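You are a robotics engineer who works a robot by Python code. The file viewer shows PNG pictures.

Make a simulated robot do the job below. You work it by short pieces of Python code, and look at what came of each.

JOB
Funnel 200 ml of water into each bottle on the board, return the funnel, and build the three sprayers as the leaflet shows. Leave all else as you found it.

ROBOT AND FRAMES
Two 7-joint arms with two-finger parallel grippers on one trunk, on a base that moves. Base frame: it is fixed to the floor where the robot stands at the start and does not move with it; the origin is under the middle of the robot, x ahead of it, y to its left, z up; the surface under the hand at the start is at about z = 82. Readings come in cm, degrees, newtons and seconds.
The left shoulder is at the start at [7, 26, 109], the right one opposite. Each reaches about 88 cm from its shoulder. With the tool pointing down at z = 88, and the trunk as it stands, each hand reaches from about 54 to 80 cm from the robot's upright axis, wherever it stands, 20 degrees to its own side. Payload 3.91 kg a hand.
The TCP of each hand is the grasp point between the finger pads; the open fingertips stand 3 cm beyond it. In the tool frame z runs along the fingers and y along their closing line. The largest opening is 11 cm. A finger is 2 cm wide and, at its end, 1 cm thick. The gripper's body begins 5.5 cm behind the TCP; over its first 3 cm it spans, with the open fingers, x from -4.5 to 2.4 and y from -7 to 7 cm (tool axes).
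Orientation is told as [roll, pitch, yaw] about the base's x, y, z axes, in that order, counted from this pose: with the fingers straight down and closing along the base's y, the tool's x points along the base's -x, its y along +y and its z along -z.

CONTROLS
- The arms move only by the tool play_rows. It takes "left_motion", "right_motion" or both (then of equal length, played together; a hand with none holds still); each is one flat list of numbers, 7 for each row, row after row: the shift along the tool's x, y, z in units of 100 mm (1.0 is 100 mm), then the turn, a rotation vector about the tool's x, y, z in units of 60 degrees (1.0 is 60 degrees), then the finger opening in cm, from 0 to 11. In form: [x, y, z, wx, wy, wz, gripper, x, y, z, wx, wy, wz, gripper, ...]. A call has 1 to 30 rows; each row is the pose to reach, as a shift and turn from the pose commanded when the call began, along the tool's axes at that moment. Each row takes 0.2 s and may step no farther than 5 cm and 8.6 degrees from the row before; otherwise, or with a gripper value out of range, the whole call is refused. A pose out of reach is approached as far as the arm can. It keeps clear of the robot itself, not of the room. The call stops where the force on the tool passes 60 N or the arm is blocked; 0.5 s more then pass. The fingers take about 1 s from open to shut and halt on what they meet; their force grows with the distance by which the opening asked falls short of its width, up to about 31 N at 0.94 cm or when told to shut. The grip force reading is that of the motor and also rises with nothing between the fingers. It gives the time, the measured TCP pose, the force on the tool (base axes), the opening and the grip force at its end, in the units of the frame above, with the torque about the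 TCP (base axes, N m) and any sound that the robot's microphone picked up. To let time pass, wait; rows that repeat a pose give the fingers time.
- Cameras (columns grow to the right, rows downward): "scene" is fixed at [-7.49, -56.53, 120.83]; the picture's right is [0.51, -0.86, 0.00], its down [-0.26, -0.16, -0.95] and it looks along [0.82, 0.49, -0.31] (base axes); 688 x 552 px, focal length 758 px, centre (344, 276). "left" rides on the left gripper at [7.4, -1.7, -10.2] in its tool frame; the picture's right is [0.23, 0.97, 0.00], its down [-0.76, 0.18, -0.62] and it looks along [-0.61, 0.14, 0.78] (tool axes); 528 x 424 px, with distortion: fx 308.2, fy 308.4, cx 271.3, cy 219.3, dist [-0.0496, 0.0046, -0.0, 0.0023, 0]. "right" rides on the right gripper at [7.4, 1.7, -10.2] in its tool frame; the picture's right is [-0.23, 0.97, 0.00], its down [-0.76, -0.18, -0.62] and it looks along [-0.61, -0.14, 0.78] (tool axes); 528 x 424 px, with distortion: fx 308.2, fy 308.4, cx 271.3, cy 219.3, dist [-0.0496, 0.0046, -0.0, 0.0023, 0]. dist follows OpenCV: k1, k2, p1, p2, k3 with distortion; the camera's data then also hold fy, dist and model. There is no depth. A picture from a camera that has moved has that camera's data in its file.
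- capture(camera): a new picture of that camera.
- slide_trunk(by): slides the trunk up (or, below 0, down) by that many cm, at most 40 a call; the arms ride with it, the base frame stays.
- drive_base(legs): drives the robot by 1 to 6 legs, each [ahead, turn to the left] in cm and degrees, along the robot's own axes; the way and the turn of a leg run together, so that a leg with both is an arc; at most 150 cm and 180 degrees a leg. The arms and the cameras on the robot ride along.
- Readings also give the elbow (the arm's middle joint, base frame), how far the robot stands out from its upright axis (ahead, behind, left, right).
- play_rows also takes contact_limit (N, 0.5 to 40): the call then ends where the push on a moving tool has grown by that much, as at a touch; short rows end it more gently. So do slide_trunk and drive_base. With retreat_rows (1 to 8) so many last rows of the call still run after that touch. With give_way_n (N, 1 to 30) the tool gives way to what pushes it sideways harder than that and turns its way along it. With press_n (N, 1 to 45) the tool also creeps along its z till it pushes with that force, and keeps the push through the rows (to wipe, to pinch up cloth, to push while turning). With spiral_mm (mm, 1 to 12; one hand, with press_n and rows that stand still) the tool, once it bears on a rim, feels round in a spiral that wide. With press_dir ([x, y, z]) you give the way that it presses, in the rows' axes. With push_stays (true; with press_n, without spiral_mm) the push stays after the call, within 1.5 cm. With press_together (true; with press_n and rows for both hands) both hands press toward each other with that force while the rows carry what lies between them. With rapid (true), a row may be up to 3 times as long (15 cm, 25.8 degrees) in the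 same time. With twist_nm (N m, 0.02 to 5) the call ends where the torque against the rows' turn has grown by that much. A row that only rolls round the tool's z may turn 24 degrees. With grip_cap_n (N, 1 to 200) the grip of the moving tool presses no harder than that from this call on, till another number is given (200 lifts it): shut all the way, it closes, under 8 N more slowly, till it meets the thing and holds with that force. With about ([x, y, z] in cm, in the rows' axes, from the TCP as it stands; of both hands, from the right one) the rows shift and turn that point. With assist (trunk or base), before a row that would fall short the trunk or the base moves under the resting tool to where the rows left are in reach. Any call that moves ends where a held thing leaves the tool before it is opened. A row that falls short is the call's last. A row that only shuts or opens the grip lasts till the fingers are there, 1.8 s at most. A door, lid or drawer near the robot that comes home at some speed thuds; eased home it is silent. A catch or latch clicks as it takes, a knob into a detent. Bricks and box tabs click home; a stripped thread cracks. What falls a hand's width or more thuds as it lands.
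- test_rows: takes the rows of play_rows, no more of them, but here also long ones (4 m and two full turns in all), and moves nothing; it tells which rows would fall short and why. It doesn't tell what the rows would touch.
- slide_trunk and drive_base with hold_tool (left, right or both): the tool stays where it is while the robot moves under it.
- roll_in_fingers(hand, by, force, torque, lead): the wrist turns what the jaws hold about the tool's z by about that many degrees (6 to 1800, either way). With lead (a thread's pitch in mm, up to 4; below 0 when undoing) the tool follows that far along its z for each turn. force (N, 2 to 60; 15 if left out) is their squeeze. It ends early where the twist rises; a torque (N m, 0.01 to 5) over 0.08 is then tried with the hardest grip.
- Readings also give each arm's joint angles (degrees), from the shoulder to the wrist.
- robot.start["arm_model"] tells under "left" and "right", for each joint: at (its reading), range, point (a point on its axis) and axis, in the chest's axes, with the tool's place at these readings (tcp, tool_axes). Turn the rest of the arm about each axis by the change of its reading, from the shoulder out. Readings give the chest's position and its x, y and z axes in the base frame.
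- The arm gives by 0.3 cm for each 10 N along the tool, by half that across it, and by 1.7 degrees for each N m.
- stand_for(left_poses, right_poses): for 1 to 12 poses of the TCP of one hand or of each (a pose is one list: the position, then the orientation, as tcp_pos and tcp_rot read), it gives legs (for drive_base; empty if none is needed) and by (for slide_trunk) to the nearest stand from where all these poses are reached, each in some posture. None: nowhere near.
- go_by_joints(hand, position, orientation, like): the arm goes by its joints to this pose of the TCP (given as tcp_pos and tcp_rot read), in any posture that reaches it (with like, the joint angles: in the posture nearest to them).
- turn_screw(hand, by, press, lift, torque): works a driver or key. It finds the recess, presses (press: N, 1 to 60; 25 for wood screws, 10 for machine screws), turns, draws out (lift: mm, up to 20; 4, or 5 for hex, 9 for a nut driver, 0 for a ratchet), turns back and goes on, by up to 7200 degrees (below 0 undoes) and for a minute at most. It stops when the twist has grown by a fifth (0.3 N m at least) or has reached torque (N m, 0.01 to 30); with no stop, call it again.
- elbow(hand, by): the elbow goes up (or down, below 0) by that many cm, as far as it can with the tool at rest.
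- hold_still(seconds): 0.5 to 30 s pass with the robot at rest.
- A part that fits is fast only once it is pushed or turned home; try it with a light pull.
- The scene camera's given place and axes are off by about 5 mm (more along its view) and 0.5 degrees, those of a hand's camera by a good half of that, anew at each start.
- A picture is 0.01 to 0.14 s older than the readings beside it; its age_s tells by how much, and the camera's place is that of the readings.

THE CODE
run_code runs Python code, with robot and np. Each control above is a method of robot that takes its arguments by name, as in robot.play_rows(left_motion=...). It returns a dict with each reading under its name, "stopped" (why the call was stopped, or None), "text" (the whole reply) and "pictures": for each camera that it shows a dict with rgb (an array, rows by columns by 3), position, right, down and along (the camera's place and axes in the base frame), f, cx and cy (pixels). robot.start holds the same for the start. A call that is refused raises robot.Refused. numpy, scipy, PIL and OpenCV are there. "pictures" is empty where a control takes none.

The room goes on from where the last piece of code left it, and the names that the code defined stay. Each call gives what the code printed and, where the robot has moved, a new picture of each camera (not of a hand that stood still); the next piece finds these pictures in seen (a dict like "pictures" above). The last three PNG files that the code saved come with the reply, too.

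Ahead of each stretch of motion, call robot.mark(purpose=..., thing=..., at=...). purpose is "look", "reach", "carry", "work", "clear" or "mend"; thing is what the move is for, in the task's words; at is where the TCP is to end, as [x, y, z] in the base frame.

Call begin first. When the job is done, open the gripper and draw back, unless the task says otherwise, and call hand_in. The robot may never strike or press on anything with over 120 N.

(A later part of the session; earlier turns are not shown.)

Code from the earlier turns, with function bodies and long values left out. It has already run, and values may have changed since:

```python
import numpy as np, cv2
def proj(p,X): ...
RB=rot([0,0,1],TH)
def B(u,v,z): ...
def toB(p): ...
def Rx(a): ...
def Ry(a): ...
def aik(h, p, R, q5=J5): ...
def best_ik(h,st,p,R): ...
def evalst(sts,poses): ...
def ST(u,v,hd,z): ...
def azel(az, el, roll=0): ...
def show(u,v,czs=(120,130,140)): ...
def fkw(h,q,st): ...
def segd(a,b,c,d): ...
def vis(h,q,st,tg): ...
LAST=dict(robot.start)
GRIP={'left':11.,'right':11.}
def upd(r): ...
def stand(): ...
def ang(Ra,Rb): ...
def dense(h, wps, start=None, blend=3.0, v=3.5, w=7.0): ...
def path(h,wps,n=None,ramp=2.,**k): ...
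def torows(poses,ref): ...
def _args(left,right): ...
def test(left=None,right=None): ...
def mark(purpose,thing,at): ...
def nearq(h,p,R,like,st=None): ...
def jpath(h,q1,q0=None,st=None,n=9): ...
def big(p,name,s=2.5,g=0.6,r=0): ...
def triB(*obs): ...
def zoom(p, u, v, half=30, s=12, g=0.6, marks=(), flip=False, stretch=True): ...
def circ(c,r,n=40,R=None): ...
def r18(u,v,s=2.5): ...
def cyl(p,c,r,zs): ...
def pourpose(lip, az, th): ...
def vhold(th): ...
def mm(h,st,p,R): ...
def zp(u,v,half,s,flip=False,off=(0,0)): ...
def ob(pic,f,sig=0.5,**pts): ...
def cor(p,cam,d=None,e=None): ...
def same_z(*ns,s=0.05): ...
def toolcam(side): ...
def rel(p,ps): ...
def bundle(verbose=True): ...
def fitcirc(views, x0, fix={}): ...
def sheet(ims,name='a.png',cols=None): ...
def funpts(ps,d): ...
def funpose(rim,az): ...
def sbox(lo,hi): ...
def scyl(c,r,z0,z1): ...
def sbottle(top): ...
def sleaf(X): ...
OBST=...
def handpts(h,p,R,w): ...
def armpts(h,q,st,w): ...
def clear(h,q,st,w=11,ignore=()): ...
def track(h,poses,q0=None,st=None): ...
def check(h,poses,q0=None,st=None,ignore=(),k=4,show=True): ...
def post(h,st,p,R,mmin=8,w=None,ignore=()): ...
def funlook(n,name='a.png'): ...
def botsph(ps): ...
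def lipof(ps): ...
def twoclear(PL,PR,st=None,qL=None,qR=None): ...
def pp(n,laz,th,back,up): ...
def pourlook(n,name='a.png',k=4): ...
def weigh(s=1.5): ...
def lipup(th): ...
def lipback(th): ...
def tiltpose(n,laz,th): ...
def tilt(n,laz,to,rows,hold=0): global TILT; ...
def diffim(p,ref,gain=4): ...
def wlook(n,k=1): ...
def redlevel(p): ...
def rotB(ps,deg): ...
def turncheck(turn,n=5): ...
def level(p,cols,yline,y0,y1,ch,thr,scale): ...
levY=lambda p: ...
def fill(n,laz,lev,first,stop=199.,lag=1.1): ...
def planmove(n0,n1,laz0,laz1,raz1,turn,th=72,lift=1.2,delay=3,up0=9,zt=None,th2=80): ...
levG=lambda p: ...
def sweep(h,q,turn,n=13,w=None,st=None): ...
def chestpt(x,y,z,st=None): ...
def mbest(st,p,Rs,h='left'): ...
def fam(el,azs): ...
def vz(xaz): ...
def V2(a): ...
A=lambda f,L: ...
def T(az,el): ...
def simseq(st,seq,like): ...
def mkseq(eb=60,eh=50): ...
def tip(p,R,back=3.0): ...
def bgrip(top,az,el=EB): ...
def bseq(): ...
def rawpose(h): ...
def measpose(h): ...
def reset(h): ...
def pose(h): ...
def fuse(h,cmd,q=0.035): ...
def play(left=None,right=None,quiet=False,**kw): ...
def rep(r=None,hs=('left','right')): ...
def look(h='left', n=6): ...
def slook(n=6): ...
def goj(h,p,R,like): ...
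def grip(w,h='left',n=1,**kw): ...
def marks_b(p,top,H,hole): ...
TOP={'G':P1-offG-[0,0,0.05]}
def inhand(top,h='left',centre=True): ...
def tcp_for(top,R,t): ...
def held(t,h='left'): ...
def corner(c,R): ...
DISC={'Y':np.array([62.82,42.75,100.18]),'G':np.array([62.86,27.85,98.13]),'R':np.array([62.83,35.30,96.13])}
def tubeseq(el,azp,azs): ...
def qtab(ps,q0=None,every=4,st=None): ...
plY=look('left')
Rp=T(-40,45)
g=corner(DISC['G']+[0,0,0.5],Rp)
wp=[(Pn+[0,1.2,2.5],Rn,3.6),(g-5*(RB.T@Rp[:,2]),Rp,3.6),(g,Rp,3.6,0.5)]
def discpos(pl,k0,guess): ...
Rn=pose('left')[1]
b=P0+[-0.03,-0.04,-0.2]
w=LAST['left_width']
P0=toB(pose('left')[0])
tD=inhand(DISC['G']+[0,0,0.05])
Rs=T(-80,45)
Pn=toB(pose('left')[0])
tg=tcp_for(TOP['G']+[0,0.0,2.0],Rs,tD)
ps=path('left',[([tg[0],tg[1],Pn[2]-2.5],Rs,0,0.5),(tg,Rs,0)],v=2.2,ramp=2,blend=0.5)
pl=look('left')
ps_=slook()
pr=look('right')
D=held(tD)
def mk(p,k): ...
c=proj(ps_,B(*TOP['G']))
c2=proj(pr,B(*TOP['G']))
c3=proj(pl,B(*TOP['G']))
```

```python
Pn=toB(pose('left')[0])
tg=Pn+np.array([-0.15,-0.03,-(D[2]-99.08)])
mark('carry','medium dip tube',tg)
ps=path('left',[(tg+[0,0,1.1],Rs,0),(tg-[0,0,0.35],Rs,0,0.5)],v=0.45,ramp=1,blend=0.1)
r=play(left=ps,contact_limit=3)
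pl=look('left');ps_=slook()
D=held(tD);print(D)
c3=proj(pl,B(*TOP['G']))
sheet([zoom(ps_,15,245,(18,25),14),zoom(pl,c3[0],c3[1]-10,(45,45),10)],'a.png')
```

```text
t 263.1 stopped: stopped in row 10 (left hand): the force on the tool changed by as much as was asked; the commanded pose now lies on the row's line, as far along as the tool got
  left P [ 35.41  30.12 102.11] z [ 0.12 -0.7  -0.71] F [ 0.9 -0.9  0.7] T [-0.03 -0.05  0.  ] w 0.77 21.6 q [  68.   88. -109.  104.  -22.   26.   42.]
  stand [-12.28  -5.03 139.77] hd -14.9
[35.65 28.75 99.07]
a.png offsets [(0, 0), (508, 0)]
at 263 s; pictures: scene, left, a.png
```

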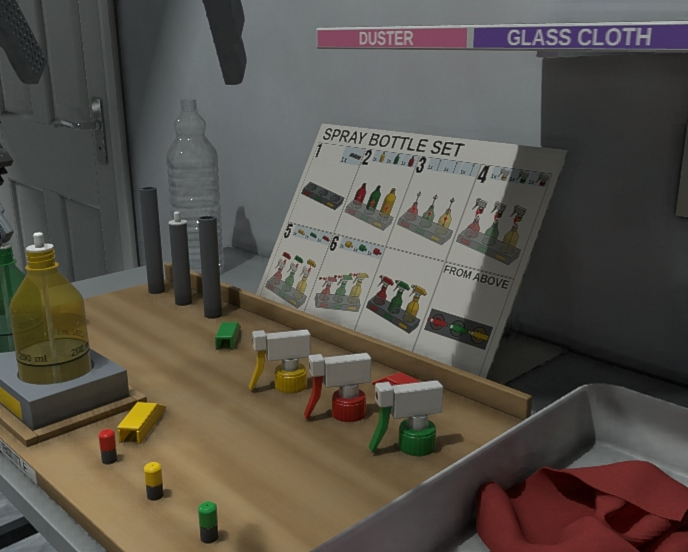

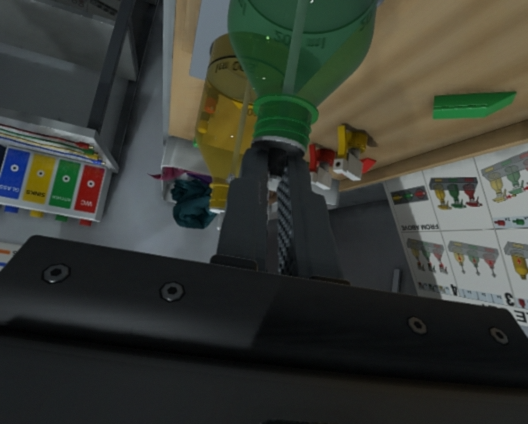

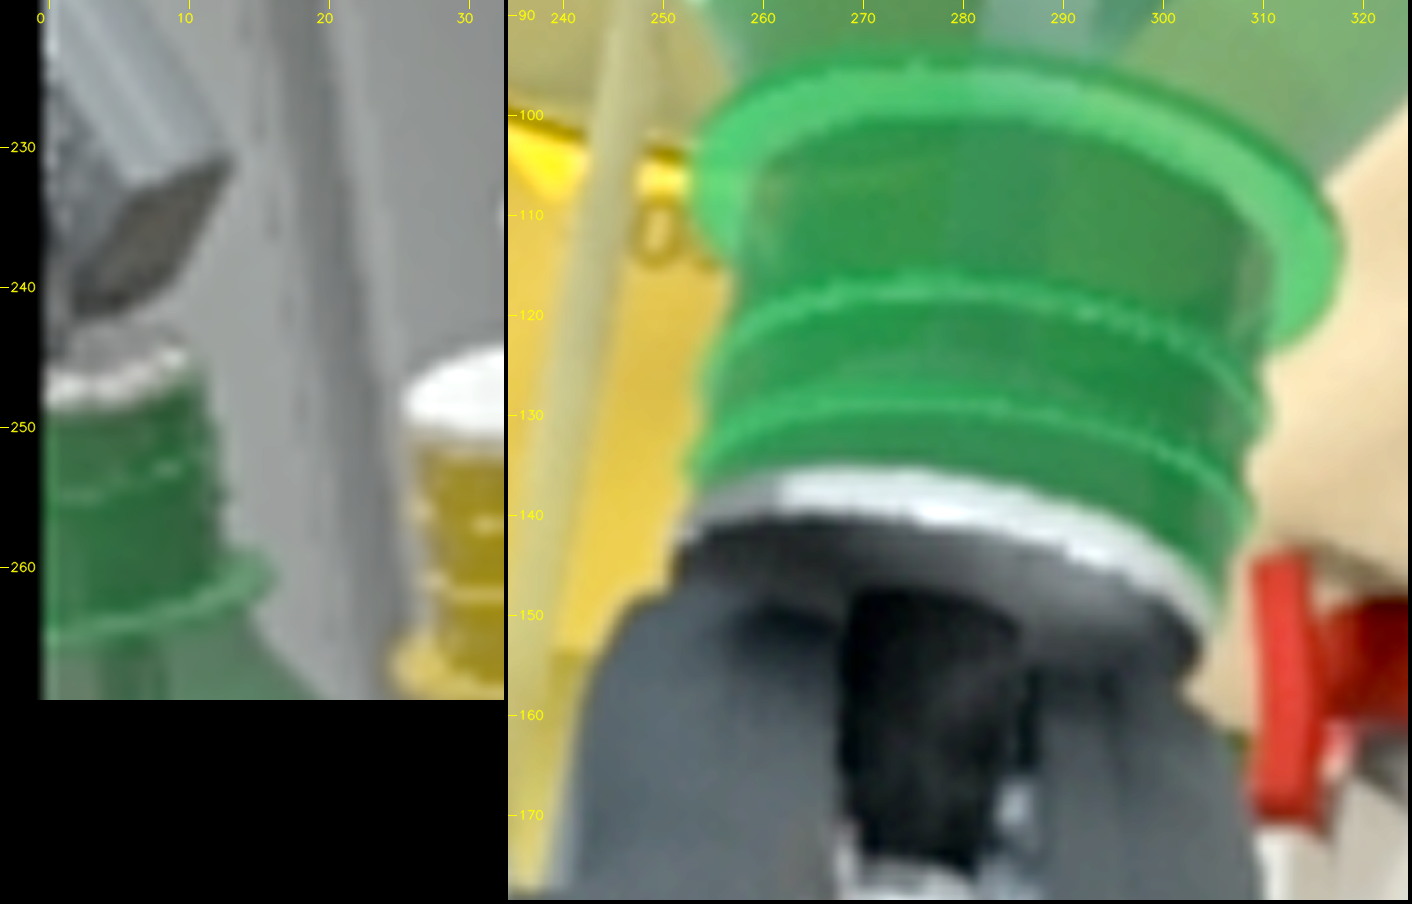

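```python
Pn=toB(pose('left')[0]);Rn=pose('left')[1]
b=Pn+[0.08,-0.08,0.0]
mark('clear','medium dip tube',b+[0,1,2.5])
r=play(left=[(B(*b),Rn,0.),(B(*b),Rn,3.6)],quiet=True)
plG=look('left');print(LAST['left_width'],LAST['left_contact_force'])
OBST['tube3']=scyl(DISC['G'],1.3,83,98.05)
OBST['nubG']=scyl(TOP['G'],0.5,98,TOP['G'][2]+1.6)
Rp=T(-22,45);g=corner(DISC['R']+[0,0,0.35],Rp)
Pn=toB(pose('left')[0])
wp=[(Pn+[0,1.2,2.5],Rn,3.6),(g-5*(RB.T@Rp[:,2]),Rp,3.6),(g,Rp,3.6,0.5)]
ps=path('left',wp,v=3.2,w=6.5,ramp=2)
check('left',ps,k=8)
t=test(left=ps)
```

```text
3.58 [-0.7, 0.2, 0.5]
 check left 15 rows margin 7 jump 32 end q [  80.   64. -128.   72.    2.    2.  101.] elbow [ 27.  45. 134.] | finger/tube2 0.3@14, finger/botG 1.2@0, finger/nubG 1.3@0, finger/tube1 2.2@14, finger/tube3 3.1@14, body/tube1 3.2@14, cam/botR 6.6@0, body/tube2 6.9@14
test(15 rows): every row is in reach
at 264 s; pictures: scene, left
```

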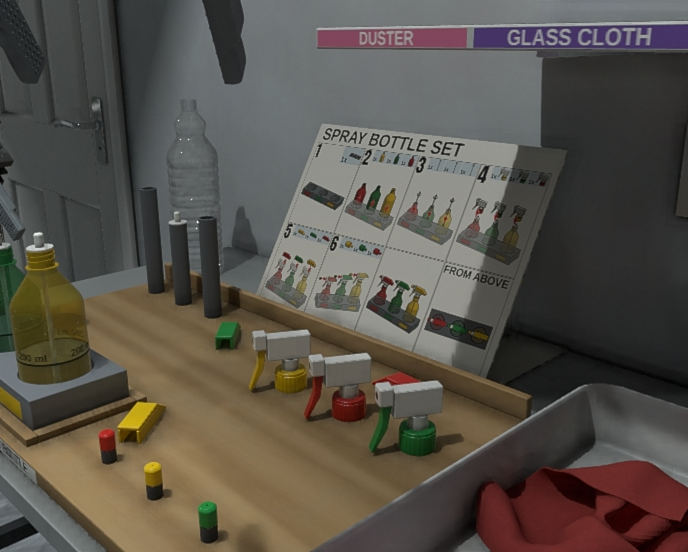

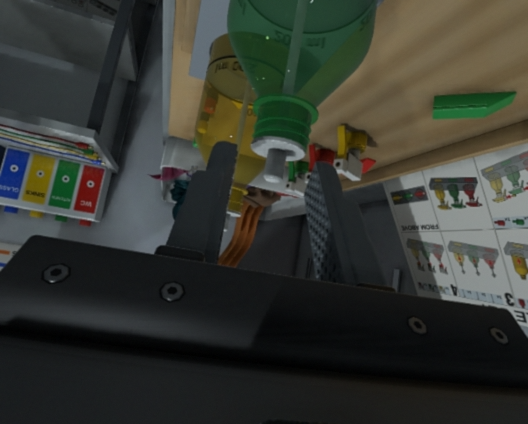

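```python
mark('reach','short dip tube',g)
r=play(left=ps)
pl=look('left');ps_=slook()
c=proj(pl,B(*DISC['R']));c2=proj(ps_,B(*DISC['R']))
mk=lambda p:[proj(p,circ(DISC['R'],1.25)),proj(p,circ(DISC['R']+[0,0,1.37],0.45))]
sheet([zoom(plG,280,140,(45,55),6),zoom(pl,c[0],c[1],(60,45),6,marks=mk(pl)),zoom(ps_,c2[0],c2[1]-10,(25,25),11,marks=mk(ps_))],'a.png')
```

```text
meas-cmd [ 0.04 -0.15 -0.06]
t 267.2 stopped: None
  left P [61.54 35.76 99.28] z [ 0.66 -0.27 -0.71] F [ 0.3 -0.7  1. ] T [ 0.01 -0.02  0.02] w 3.58 0.0 q [  66.   66. -102.   72.   -9.    1.   90.]
  stand [-12.28  -5.04 139.79] hd -14.9
a.png offsets [(0, 0), (544, 0), (1268, 0)]
at 267 s; pictures: scene, left, a.png
```

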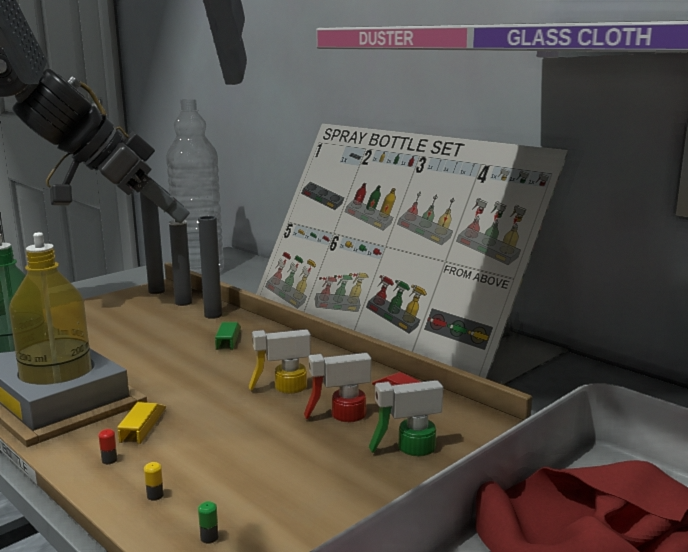

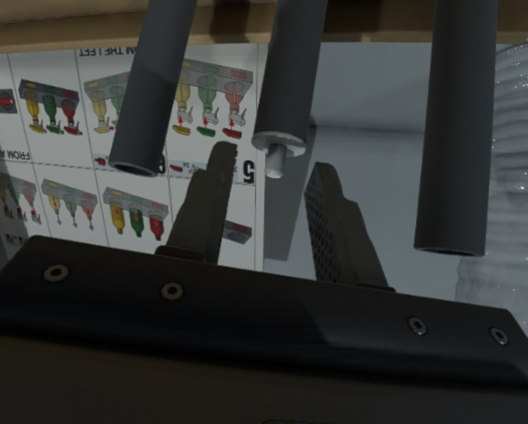

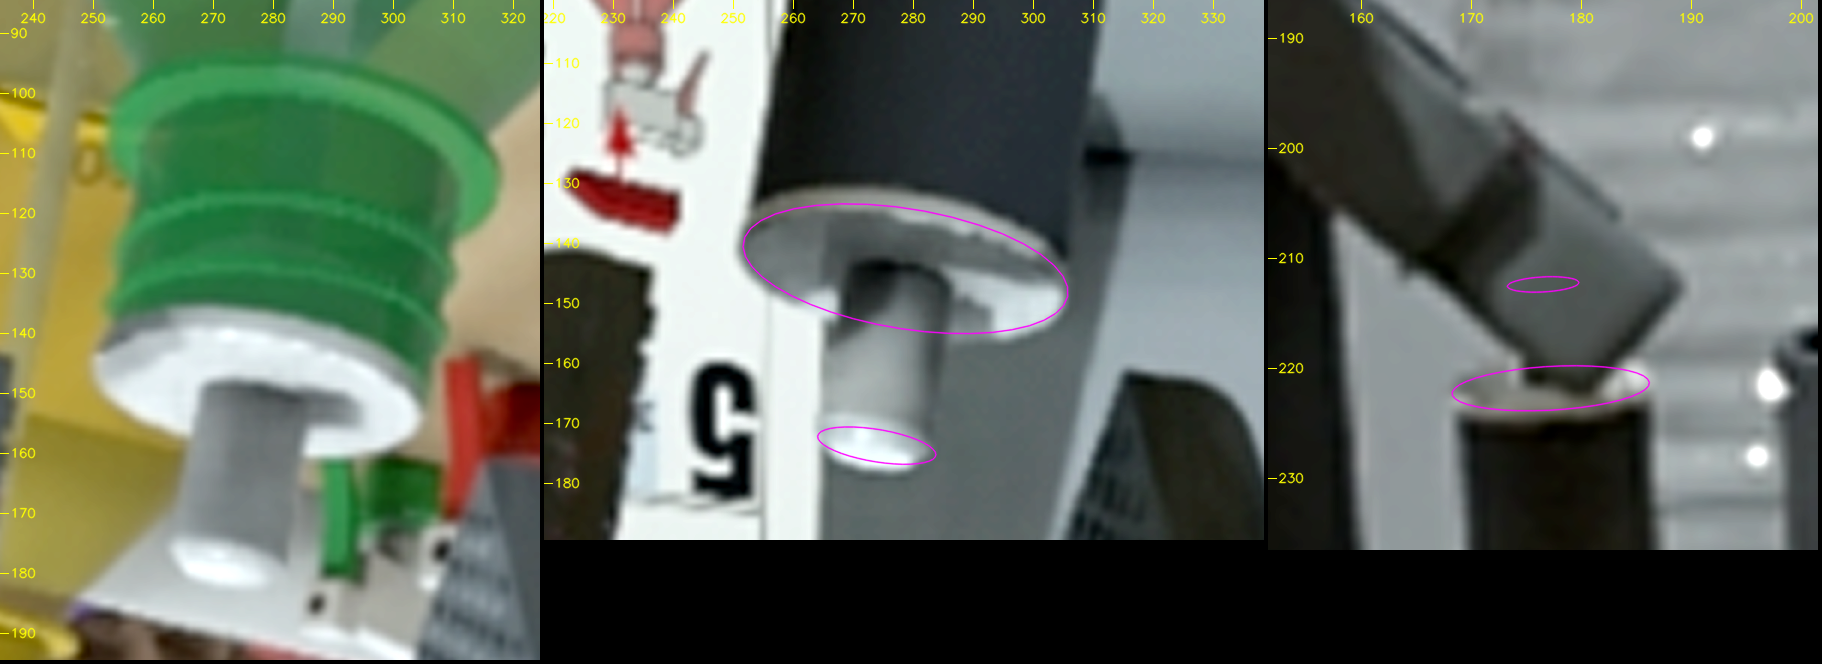

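```python
P0=toB(pose('left')[0]);Rn=pose('left')[1]
mark('reach','short dip tube',P0)
r=grip(0.,quiet=True)
w=LAST['left_width'];print(w,LAST['left_contact_force'])
P0=toB(pose('left')[0]);pg=look('left')
tD=inhand(DISC['R']+[0,0,0.03]);print(tD)
Rs=T(-72,45)
if 0.5<w<1.2:
    zt=P0[2]+13.9
    over=tcp_for([TOP['R'][0]-0.05,TOP['R'][1],0],Rs,tD);over[2]=zt
    ps=path('left',[([P0[0],P0[1],P0[2]+2],Rn,0,0.5),([P0[0],P0[1],zt+1.2],Rp,0,0.8),(over,Rs,0)],v=3.4,w=7,ramp=2.5,blend=2.0)
    t=test(left=ps)
    if 'every row' in t['text']:
        mark('carry','short dip tube',over)
        r=play(left=ps)
pl=look('left');ps_=slook();pr=look('right')
D=held(tD);print(D)
def mk(p,k,L): return [proj(p,circ(TOP[k],1.28)),proj(p,np.array([B(*D),B(*(D-[0,0,L]))]))]
c2=proj(pr,B(*TOP['R']))
sheet([zoom(pr,c2[0],c2[1]+15,(30,40),11,marks=mk(pr,'R',11.6)),zoom(pl,285,80,(40,80),6,marks=mk(pl,'R',11.6)[1:]+[proj(pl,circ(D,1.25))])],'a.png')
```

```text
0.77 [0.6, -0.5, 0.4]
[1.24 0.   3.15]
test(17 rows): every row is in reach
  meas-cmd [ 0.16 -0.12 -0.06]
t 272.9 stopped: None
  left P [ 35.45  41.37 113.14] z [ 0.22 -0.67 -0.71] F [ 0.  -0.1  1.2] T [-0.04 -0.   -0.02] w 0.77 22.9 q [ 80. 103. -98.  99. -48.  38.  38.]
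  stand [-12.32  -5.03 139.79] hd -14.9
[ 35.86  40.09 110.03]
a.png offsets [(0, 0), (664, 0)]
at 273 s; pictures: scene, left, a.png
```

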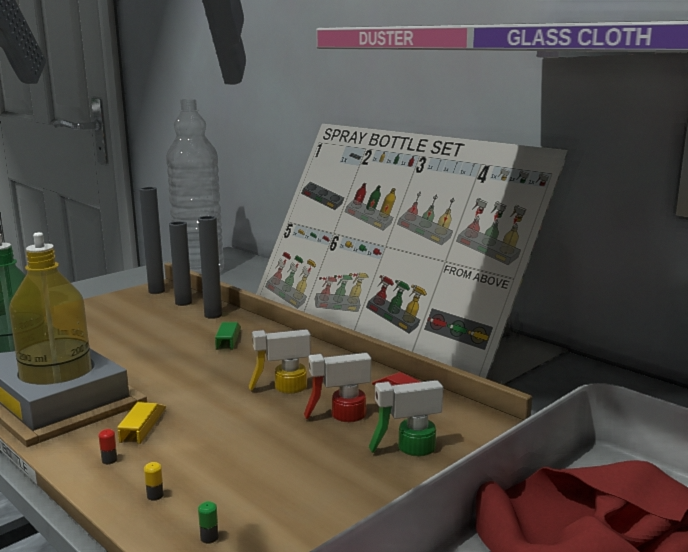

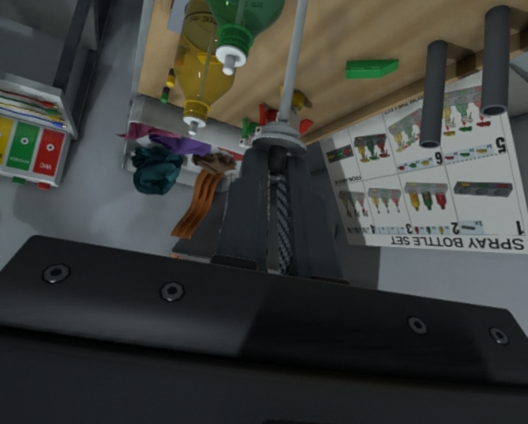

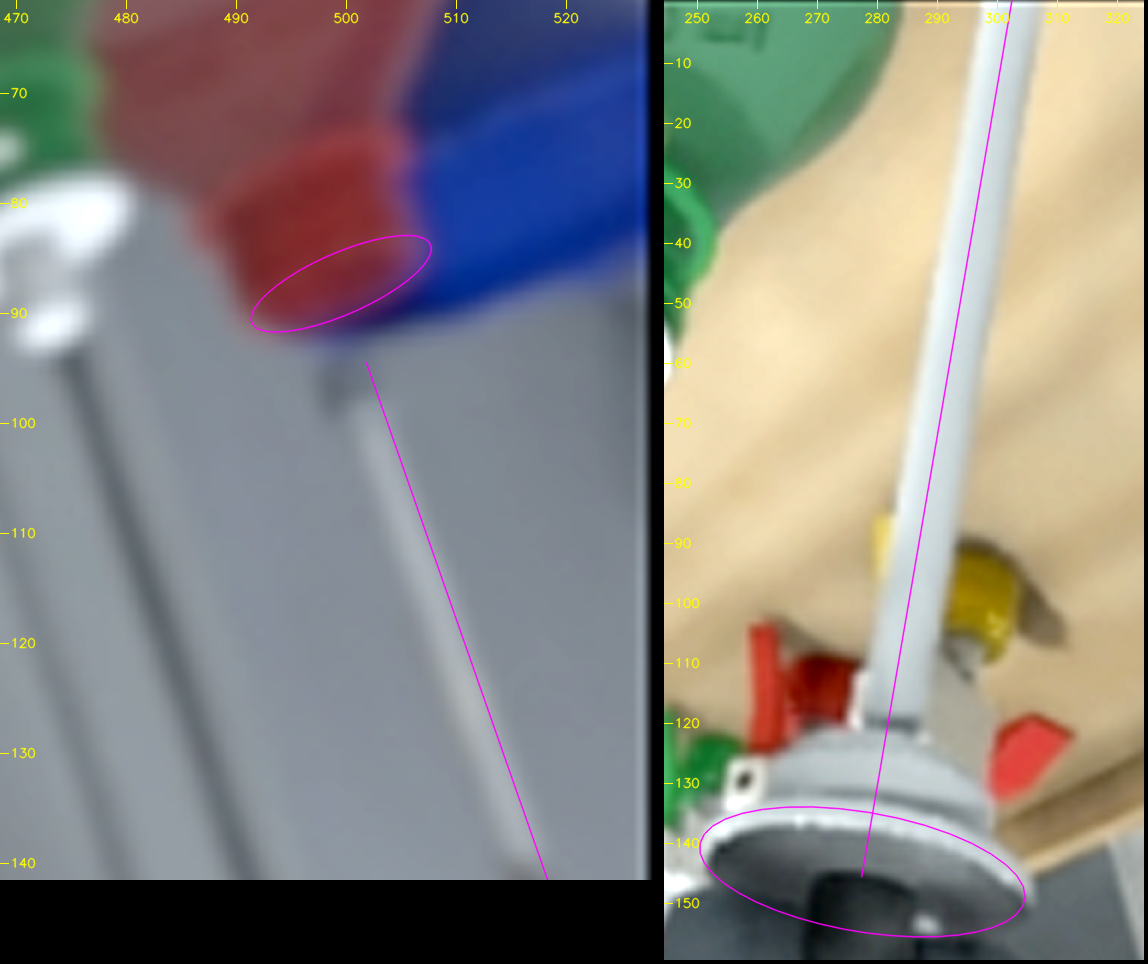

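```python
Pn=toB(pose('left')[0])
tg=tcp_for(TOP['R']+[-0.05,0.0,2.0],Rs,tD)
mark('carry','short dip tube',tg-[0,0,1.8])
ps=path('left',[([tg[0],tg[1],Pn[2]-2.5],Rs,0,0.5),(tg,Rs,0)],v=2.2,ramp=2,blend=0.5)
r=play(left=ps)
pl=look('left');pr=look('right')
D=held(tD);print(D)
def mk(p,k): return [proj(p,circ(TOP[k],1.28)),proj(p,circ(TOP[k]-[0,0,1.7],1.59)),proj(p,circ(D,1.25))]
c2=proj(pr,B(*TOP['R']));c3=proj(pl,B(*TOP['R']))
sheet([zoom(pr,c2[0],c2[1]+5,(25,35),11,marks=mk(pr,'R')),zoom(pl,c3[0],c3[1],(45,65),9,marks=mk(pl,'R'))],'a.png')
```

```text
meas-cmd [-0.09  0.25  0.14]
t 275.1 stopped: None
  left P [ 35.34  41.53 102.14] z [ 0.22 -0.67 -0.71] F [-0.5  0.9 -0.2] T [0.   0.   0.02] w 0.78 22.6 q [  73.   94. -116.   91.  -20.   38.   39.]
  stand [-12.32  -5.03 139.79] hd -14.9
[35.76 40.25 99.04]
a.png offsets [(0, 0), (554, 0)]
at 275 s; pictures: scene, left, a.png
```

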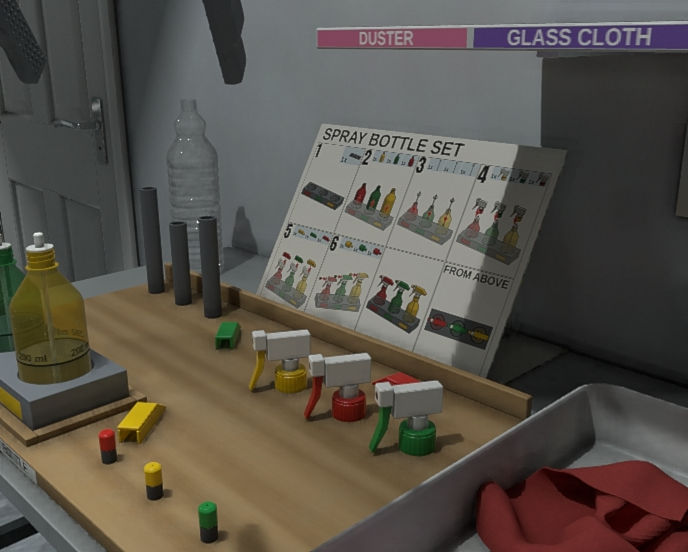

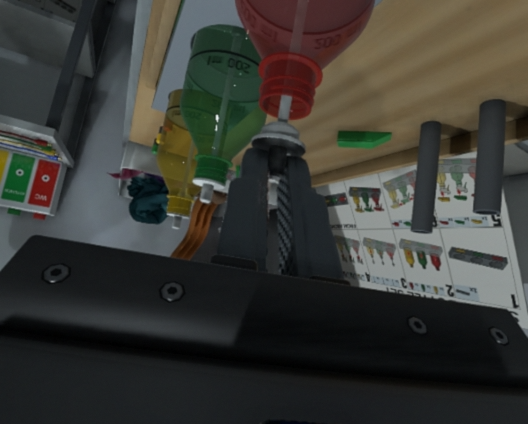

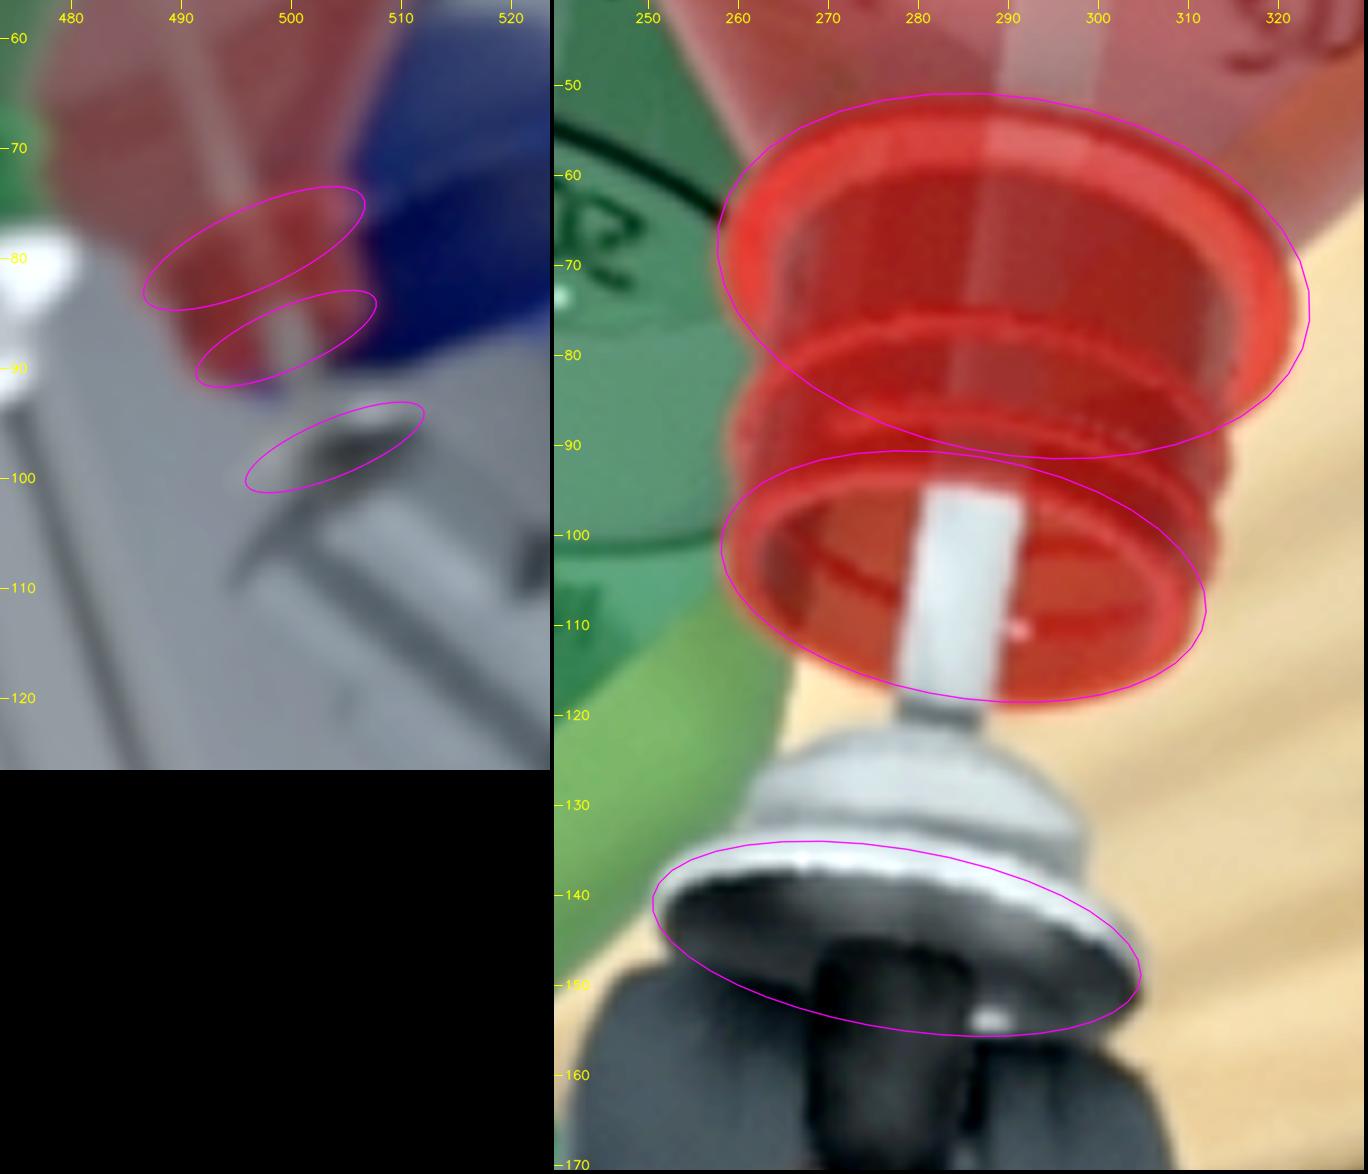

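```python
Pn=toB(pose('left')[0])
tg=Pn+np.array([0.06,-0.13,-(D[2]-97.15)])
mark('carry','short dip tube',tg)
ps=path('left',[(tg+[0,0,1.1],Rs,0),(tg-[0,0,0.35],Rs,0,0.5)],v=0.45,ramp=1,blend=0.1)
r=play(left=ps,contact_limit=3)
pl=look('left');ps_=slook();pr=look('right')
D=held(tD);print(D)
c3=proj(pl,B(*TOP['R']))
sheet([zoom(pl,c3[0],c3[1]-10,(45,45),10),zoom(ps_,345,390,(105,70),6)],'a.png') if False else None
sheet([zoom(pl,c3[0],c3[1]-10,(45,45),8)],'a.png')
sheet([zoom(ps_,345,395,(105,70),9)],'b.png')
```

```text
t 277.6 stopped: stopped in row 10 (left hand): the force on the tool changed by as much as was asked; the commanded pose now lies on the row's line, as far along as the tool got
  left P [ 35.41  41.38 100.22] z [ 0.22 -0.67 -0.7 ] F [0.6 0.7 0.8] T [-0.02 -0.01  0.  ] w 0.78 23.1 q [  71.   92. -119.   89.  -14.   39.   41.]
  stand [-12.29  -5.03 139.79] hd -14.9
[35.84 40.09 97.12]
at 278 s; pictures: scene, left, a.png, b.png
```

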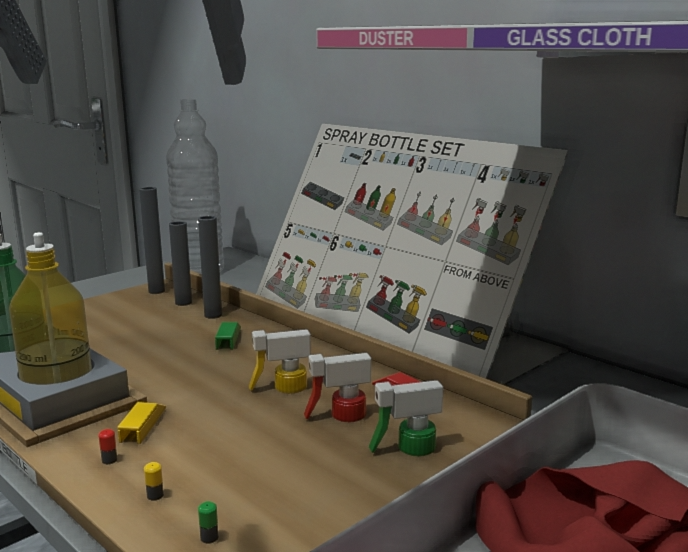

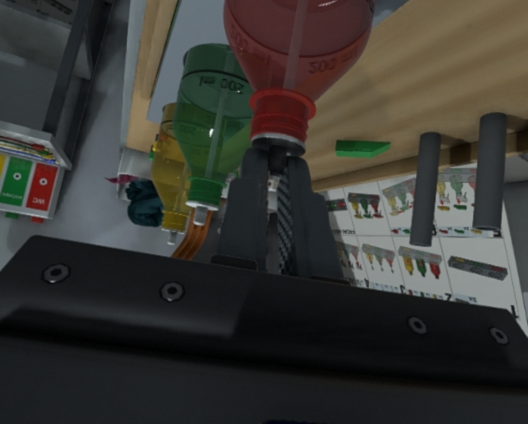

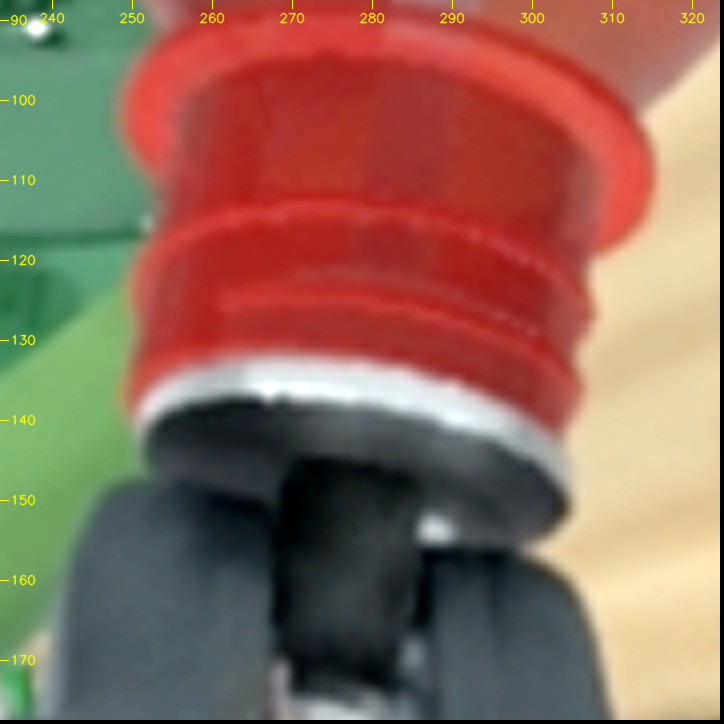

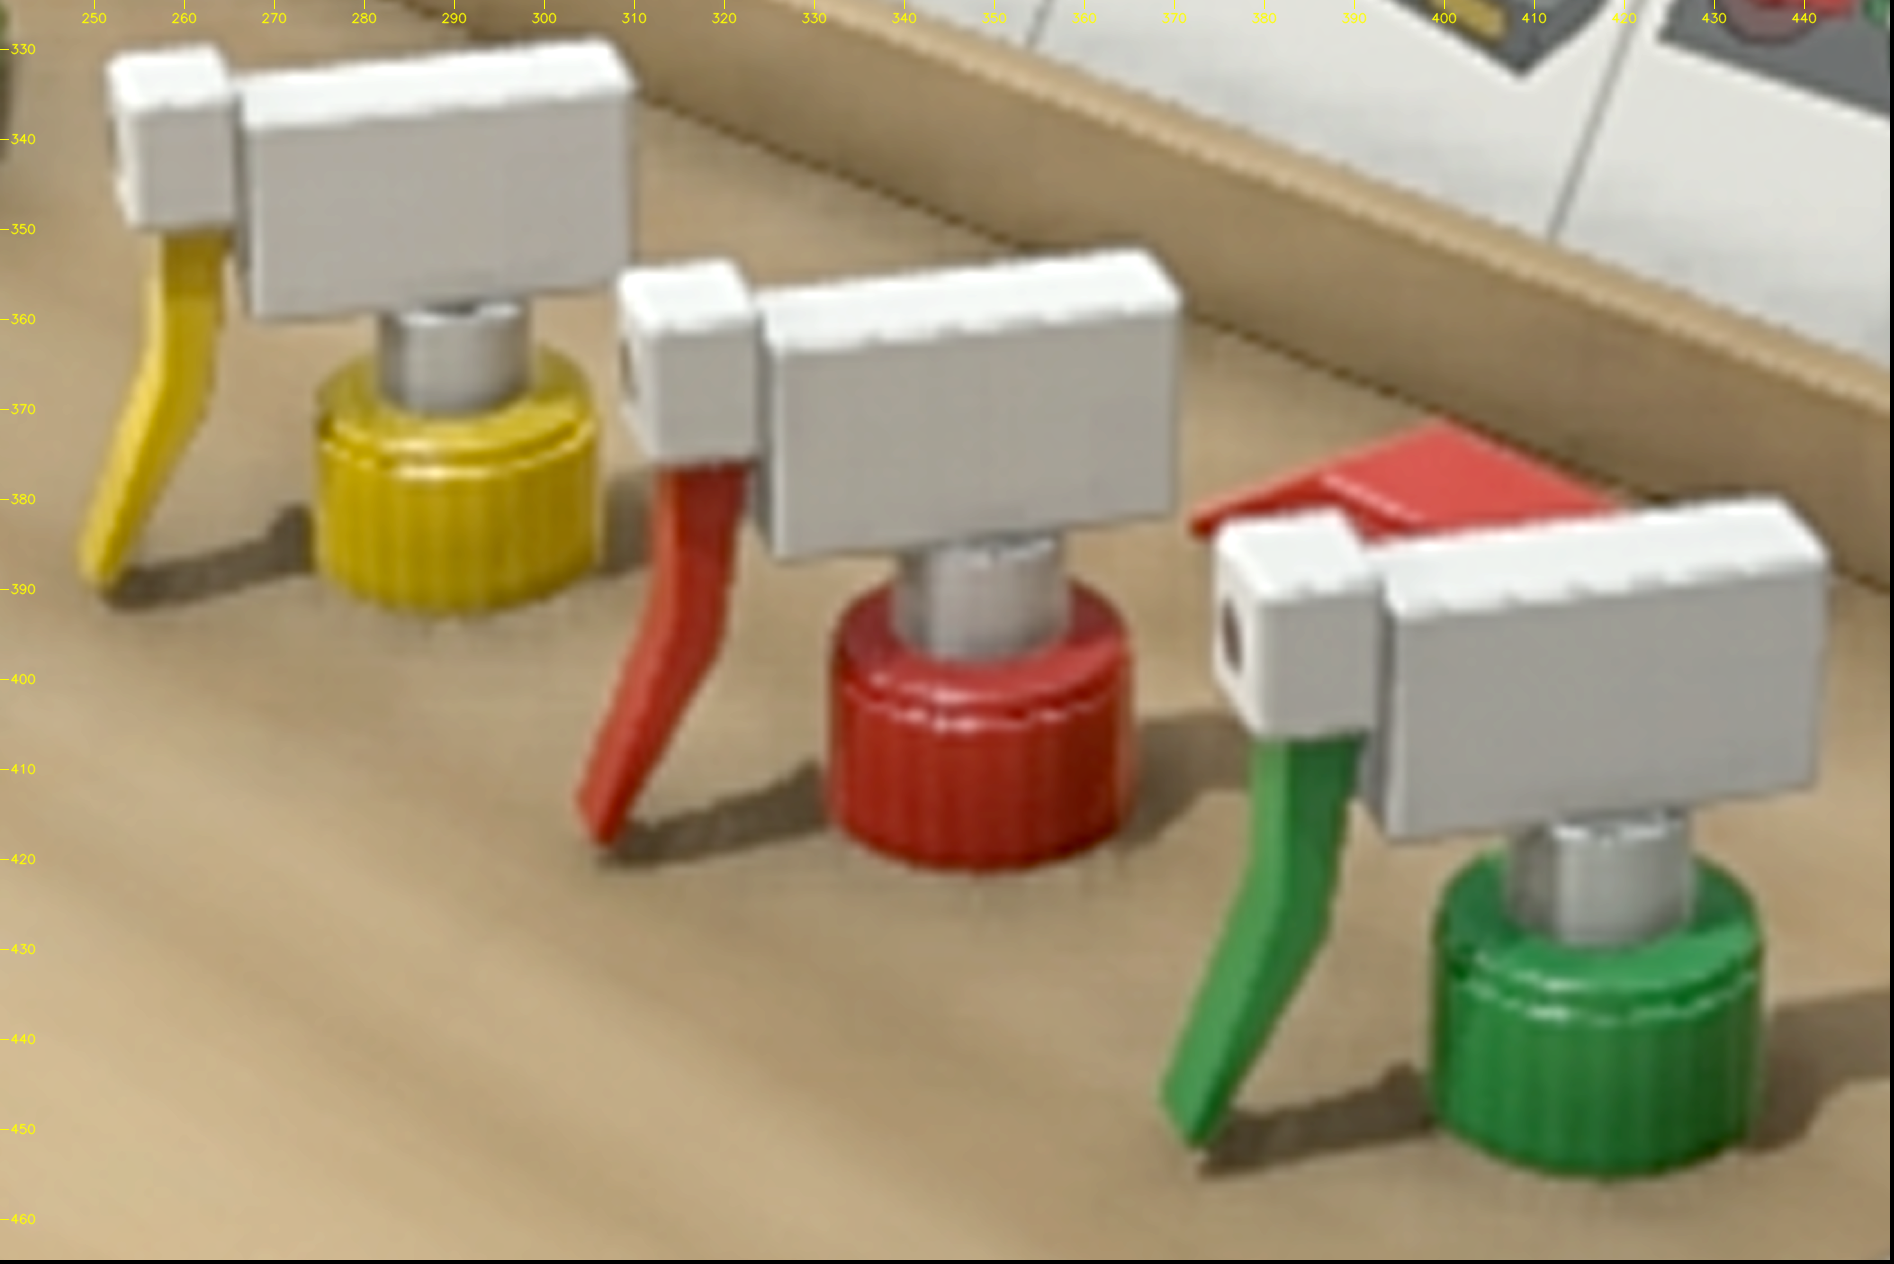

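```python
OBST['tube2']=scyl(DISC['R'],1.3,83,96.05)
OBST['nubR']=scyl(TOP['R'],0.5,96,TOP['R'][2]+1.6)
COL={'Y':np.array([56.0,2.35,83.9]),'R':np.array([56.0,-6.8,83.9]),'G':np.array([56.0,-16.0,83.9])}
def headseq(el,order='YGR'):
    P1=toB(pose('left')[0]);seq=[(P1+[0,1.2,3],pose('left')[1],4)]
    for k in order:
        Rp,Rs=T(-33,el),T(-90,el)
        g=tip(COL[k]+[0.3,-0.2,5.4],Rp);s=tip(TOP[k]+[0,-0.35,3.8],Rs)
        seq+=[([47,17,106],T(-50,el),4.5),(g-5*(RB.T@Rp[:,2]),Rp,4.5),(g,Rp,4.5),(g+[-1,1,9],Rp,1.5),([44,s[1]-2,s[2]+5],T(-75,el),1.5),(s+[0,0,4],Rs,1.5),(s,Rs,1.5),(s+[0,1.5,4],Rs,4.5)]
    return seq
for el in (50,58,66):
    print(el);ps=path('left',headseq(el),v=4.0,w=7,blend=1)
    check('left',ps,k=12,ignore=('headY','headR','headG'))
    if el==58: qtab(ps,every=4)
```

```text
50
 check left 92 rows margin 11 jump 116 end q [ -8.  93. -21.  83. -53.  45.  13.] elbow [ 14.  54. 140.] | finger/nubR -0.2@0, cam/nubY 0.5@11, cam/botY 0.5@12, finger/botR 0.9@0, finger/nubG 2.5@58, finger/botG 3.0@4, w6/nubY 3.2@13, w6/botY 3.3@14, finger/nubY 3.4@25, w5/shelf 3.6@43, finger/tray 4.1@42, fore/shelf 4.8@43
58
 check left 92 rows margin 20 jump 16 end q [  92.   92. -111.   88.  -64.   32.   14.] elbow [ 13.  54. 139.] | finger/nubR -0.2@0, finger/botR 0.9@0, w5/shelf 1.3@43, cam/nubY 2.4@11, cam/botY 2.5@12, finger/nubG 2.6@58, fore/shelf 2.7@43, finger/botG 3.0@4, w6/shelf 3.0@44, finger/nubY 3.5@25, finger/tray 3.9@42, w7/shelf 4.5@44
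    0 [ 35.  42. 101.] [  69.   92. -117.   89.  -15.   39.   41.]
    4 [ 39.  34. 104.] [  78.   92. -112.  103.  -24.   19.   53.]
    8 [ 46.  20. 106.] [  86.   72. -112.  112.  -32.   -9.   85.]
    12 [51.  8. 99.] [  76.   47. -109.   99.  -31.  -26.  107.]
    16 [54.  4. 99.] [  77.   41. -106.   93.  -36.  -26.  113.]
    20 [ 48.  12. 108.] [  87.   60. -107.  110.  -40.   -9.   90.]
    24 [ 38.  18. 112.] [  94.   76. -108.  121.  -49.    8.   64.]
    28 [ 39.  19. 110.] [  91.   77. -109.  120.  -46.    5.   67.]
    32 [ 47.  17. 106.] [  85.   68. -109.  112.  -36.  -12.   90.]
    36 [ 50.   3. 101.] [  79.   43. -107.  103.  -37.  -27.  110.]
    40 [ 52. -12.  97.] [  73.   18. -103.   77.  -40.  -31.  120.]
    44 [ 54. -13. 101.] [  77.   18. -101.   79.  -46.  -29.  123.]
    48 [ 50.   2. 104.] [  81.   44. -103.  103.  -41.  -21.  104.]
    52 [ 47.  17. 108.] [  86.   68. -105.  109.  -41.   -2.   78.]
    56 [ 40.  29. 110.] [  91.   85. -106.  108.  -53.   18.   47.]
    60 [ 38.  29. 109.] [  95.   87. -113.  111.  -50.   16.   48.]
    64 [ 46.  19. 106.] [  88.   71. -112.  113.  -36.   -8.   85.]
    68 [ 50.   5. 101.] [  80.   46. -111.  103.  -33.  -26.  109.]
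    72 [55. -6. 92.] [  71.   23. -109.   74.  -30.  -25.  114.]
    76 [ 52.   2. 102.] [  81.   41. -107.   98.  -38.  -25.  112.]
    80 [ 49.  17. 105.] [  84.   65. -110.  105.  -34.   -7.   85.]
    84 [ 46.  33. 107.] [  89.   82. -110.   96.  -44.   18.   54.]
    88 [ 36.  41. 106.] [  83.   91. -104.   91.  -60.   31.   17.]
66
 check left 92 rows margin 20 jump 102 end q [ -4.  97. -23.  96. -54.  26.  23.] elbow [ 14.  54. 143.] | w5/shelf -0.4@43, finger/nubR -0.2@0, w6/shelf 0.5@74, finger/botR 0.9@0, fore/shelf 0.9@42, w7/shelf 2.1@44, finger/nubG 2.6@5, finger/botG 3.0@4, finger/tray 3.7@42, finger/nubY 3.7@25, cam/nubY 4.6@11, finger/botY 4.8@30
at 278 s; pictures: none, as the robot has not moved
```

```python
EH=52
def dirv(az): return np.array([np.cos(np.radians(az)),np.sin(np.radians(az)),0.])
Pn=toB(pose('left')[0]);Rn=pose('left')[1]
Rp=T(-33,EH);g=tip(COL['Y']+0.9*dirv(-33)+[0,0,6.6-1.6],Rp);print(g)
wp=[(Pn+[0.3,1.0,3.0],Rn,4.5),([51,20,105],T(-55,EH),4.5),(g+[0,0,5]-1.5*dirv(-33),Rp,4.5),(g+[0,0,0.3],Rp,4.5,0.5)]
GRIP['left']=3.8;ps=path('left',wp,v=3.4,w=6.5,ramp=2);GRIP['left']=0.
check('left',ps,k=10);t=test(left=ps)
```

```text
[55.21  2.87 91.26]
 check left 19 rows margin 28 jump 6 end q [  65.   37. -106.   82.  -18.  -27.  100.] elbow [ 34.  31. 126.] | finger/headY -1.3@18, finger/botR 1.3@0, finger/nubR 1.4@0, finger/headR 2.4@18, cam/botY 3.0@12, cam/nubY 3.5@12, finger/botG 3.5@4, finger/nubG 3.9@4, body/headY 4.0@18, w6/botY 4.7@18
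test(19 rows): every row is in reach
at 278 s; pictures: scene
```

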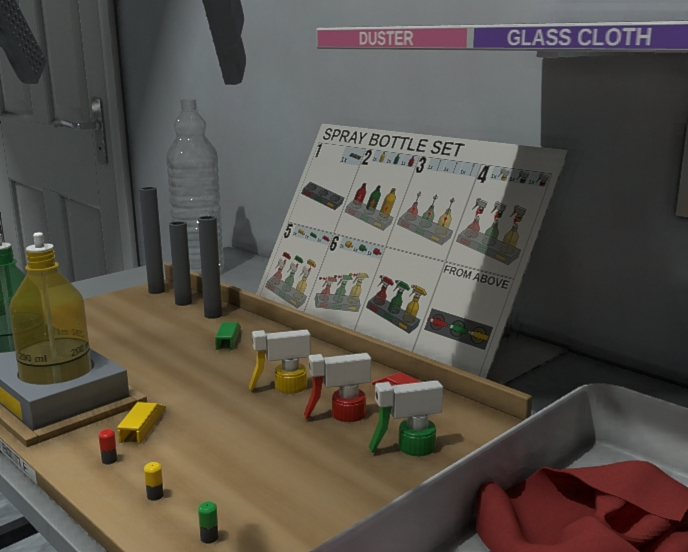

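```python
psH=ps_;prH=pr
mark('clear','short dip tube',Pn+[0,1,3])
r=play(left=[(B(*Pn),Rn,3.8)],quiet=True);plR=look('left')
mark('reach','yellow head',g)
ps=path('left',wp,v=3.4,w=6.5,ramp=2)
r=play(left=ps)
pl=look('left');ps_=slook();pr=look('right')
sheet([zoom(pl,275,130,(75,120),7),zoom(plR,280,140,(45,55),6)],'a.png')
```

```text
meas-cmd [ 0.13 -0.1  -0.11]
t 282.5 stopped: None
  left P [55.26  2.82 91.51] z [ 0.52 -0.33 -0.79] F [ 0.1  0.7 -0.2] T [ 0.02 -0.    0.  ] w 4.45 0.0 q [  65.   37. -106.   81.  -18.  -27.  100.]
  stand [-12.31  -5.05 139.77] hd -14.9
a.png offsets [(0, 0), (1054, 0)]
at 283 s; pictures: scene, left, a.png
```

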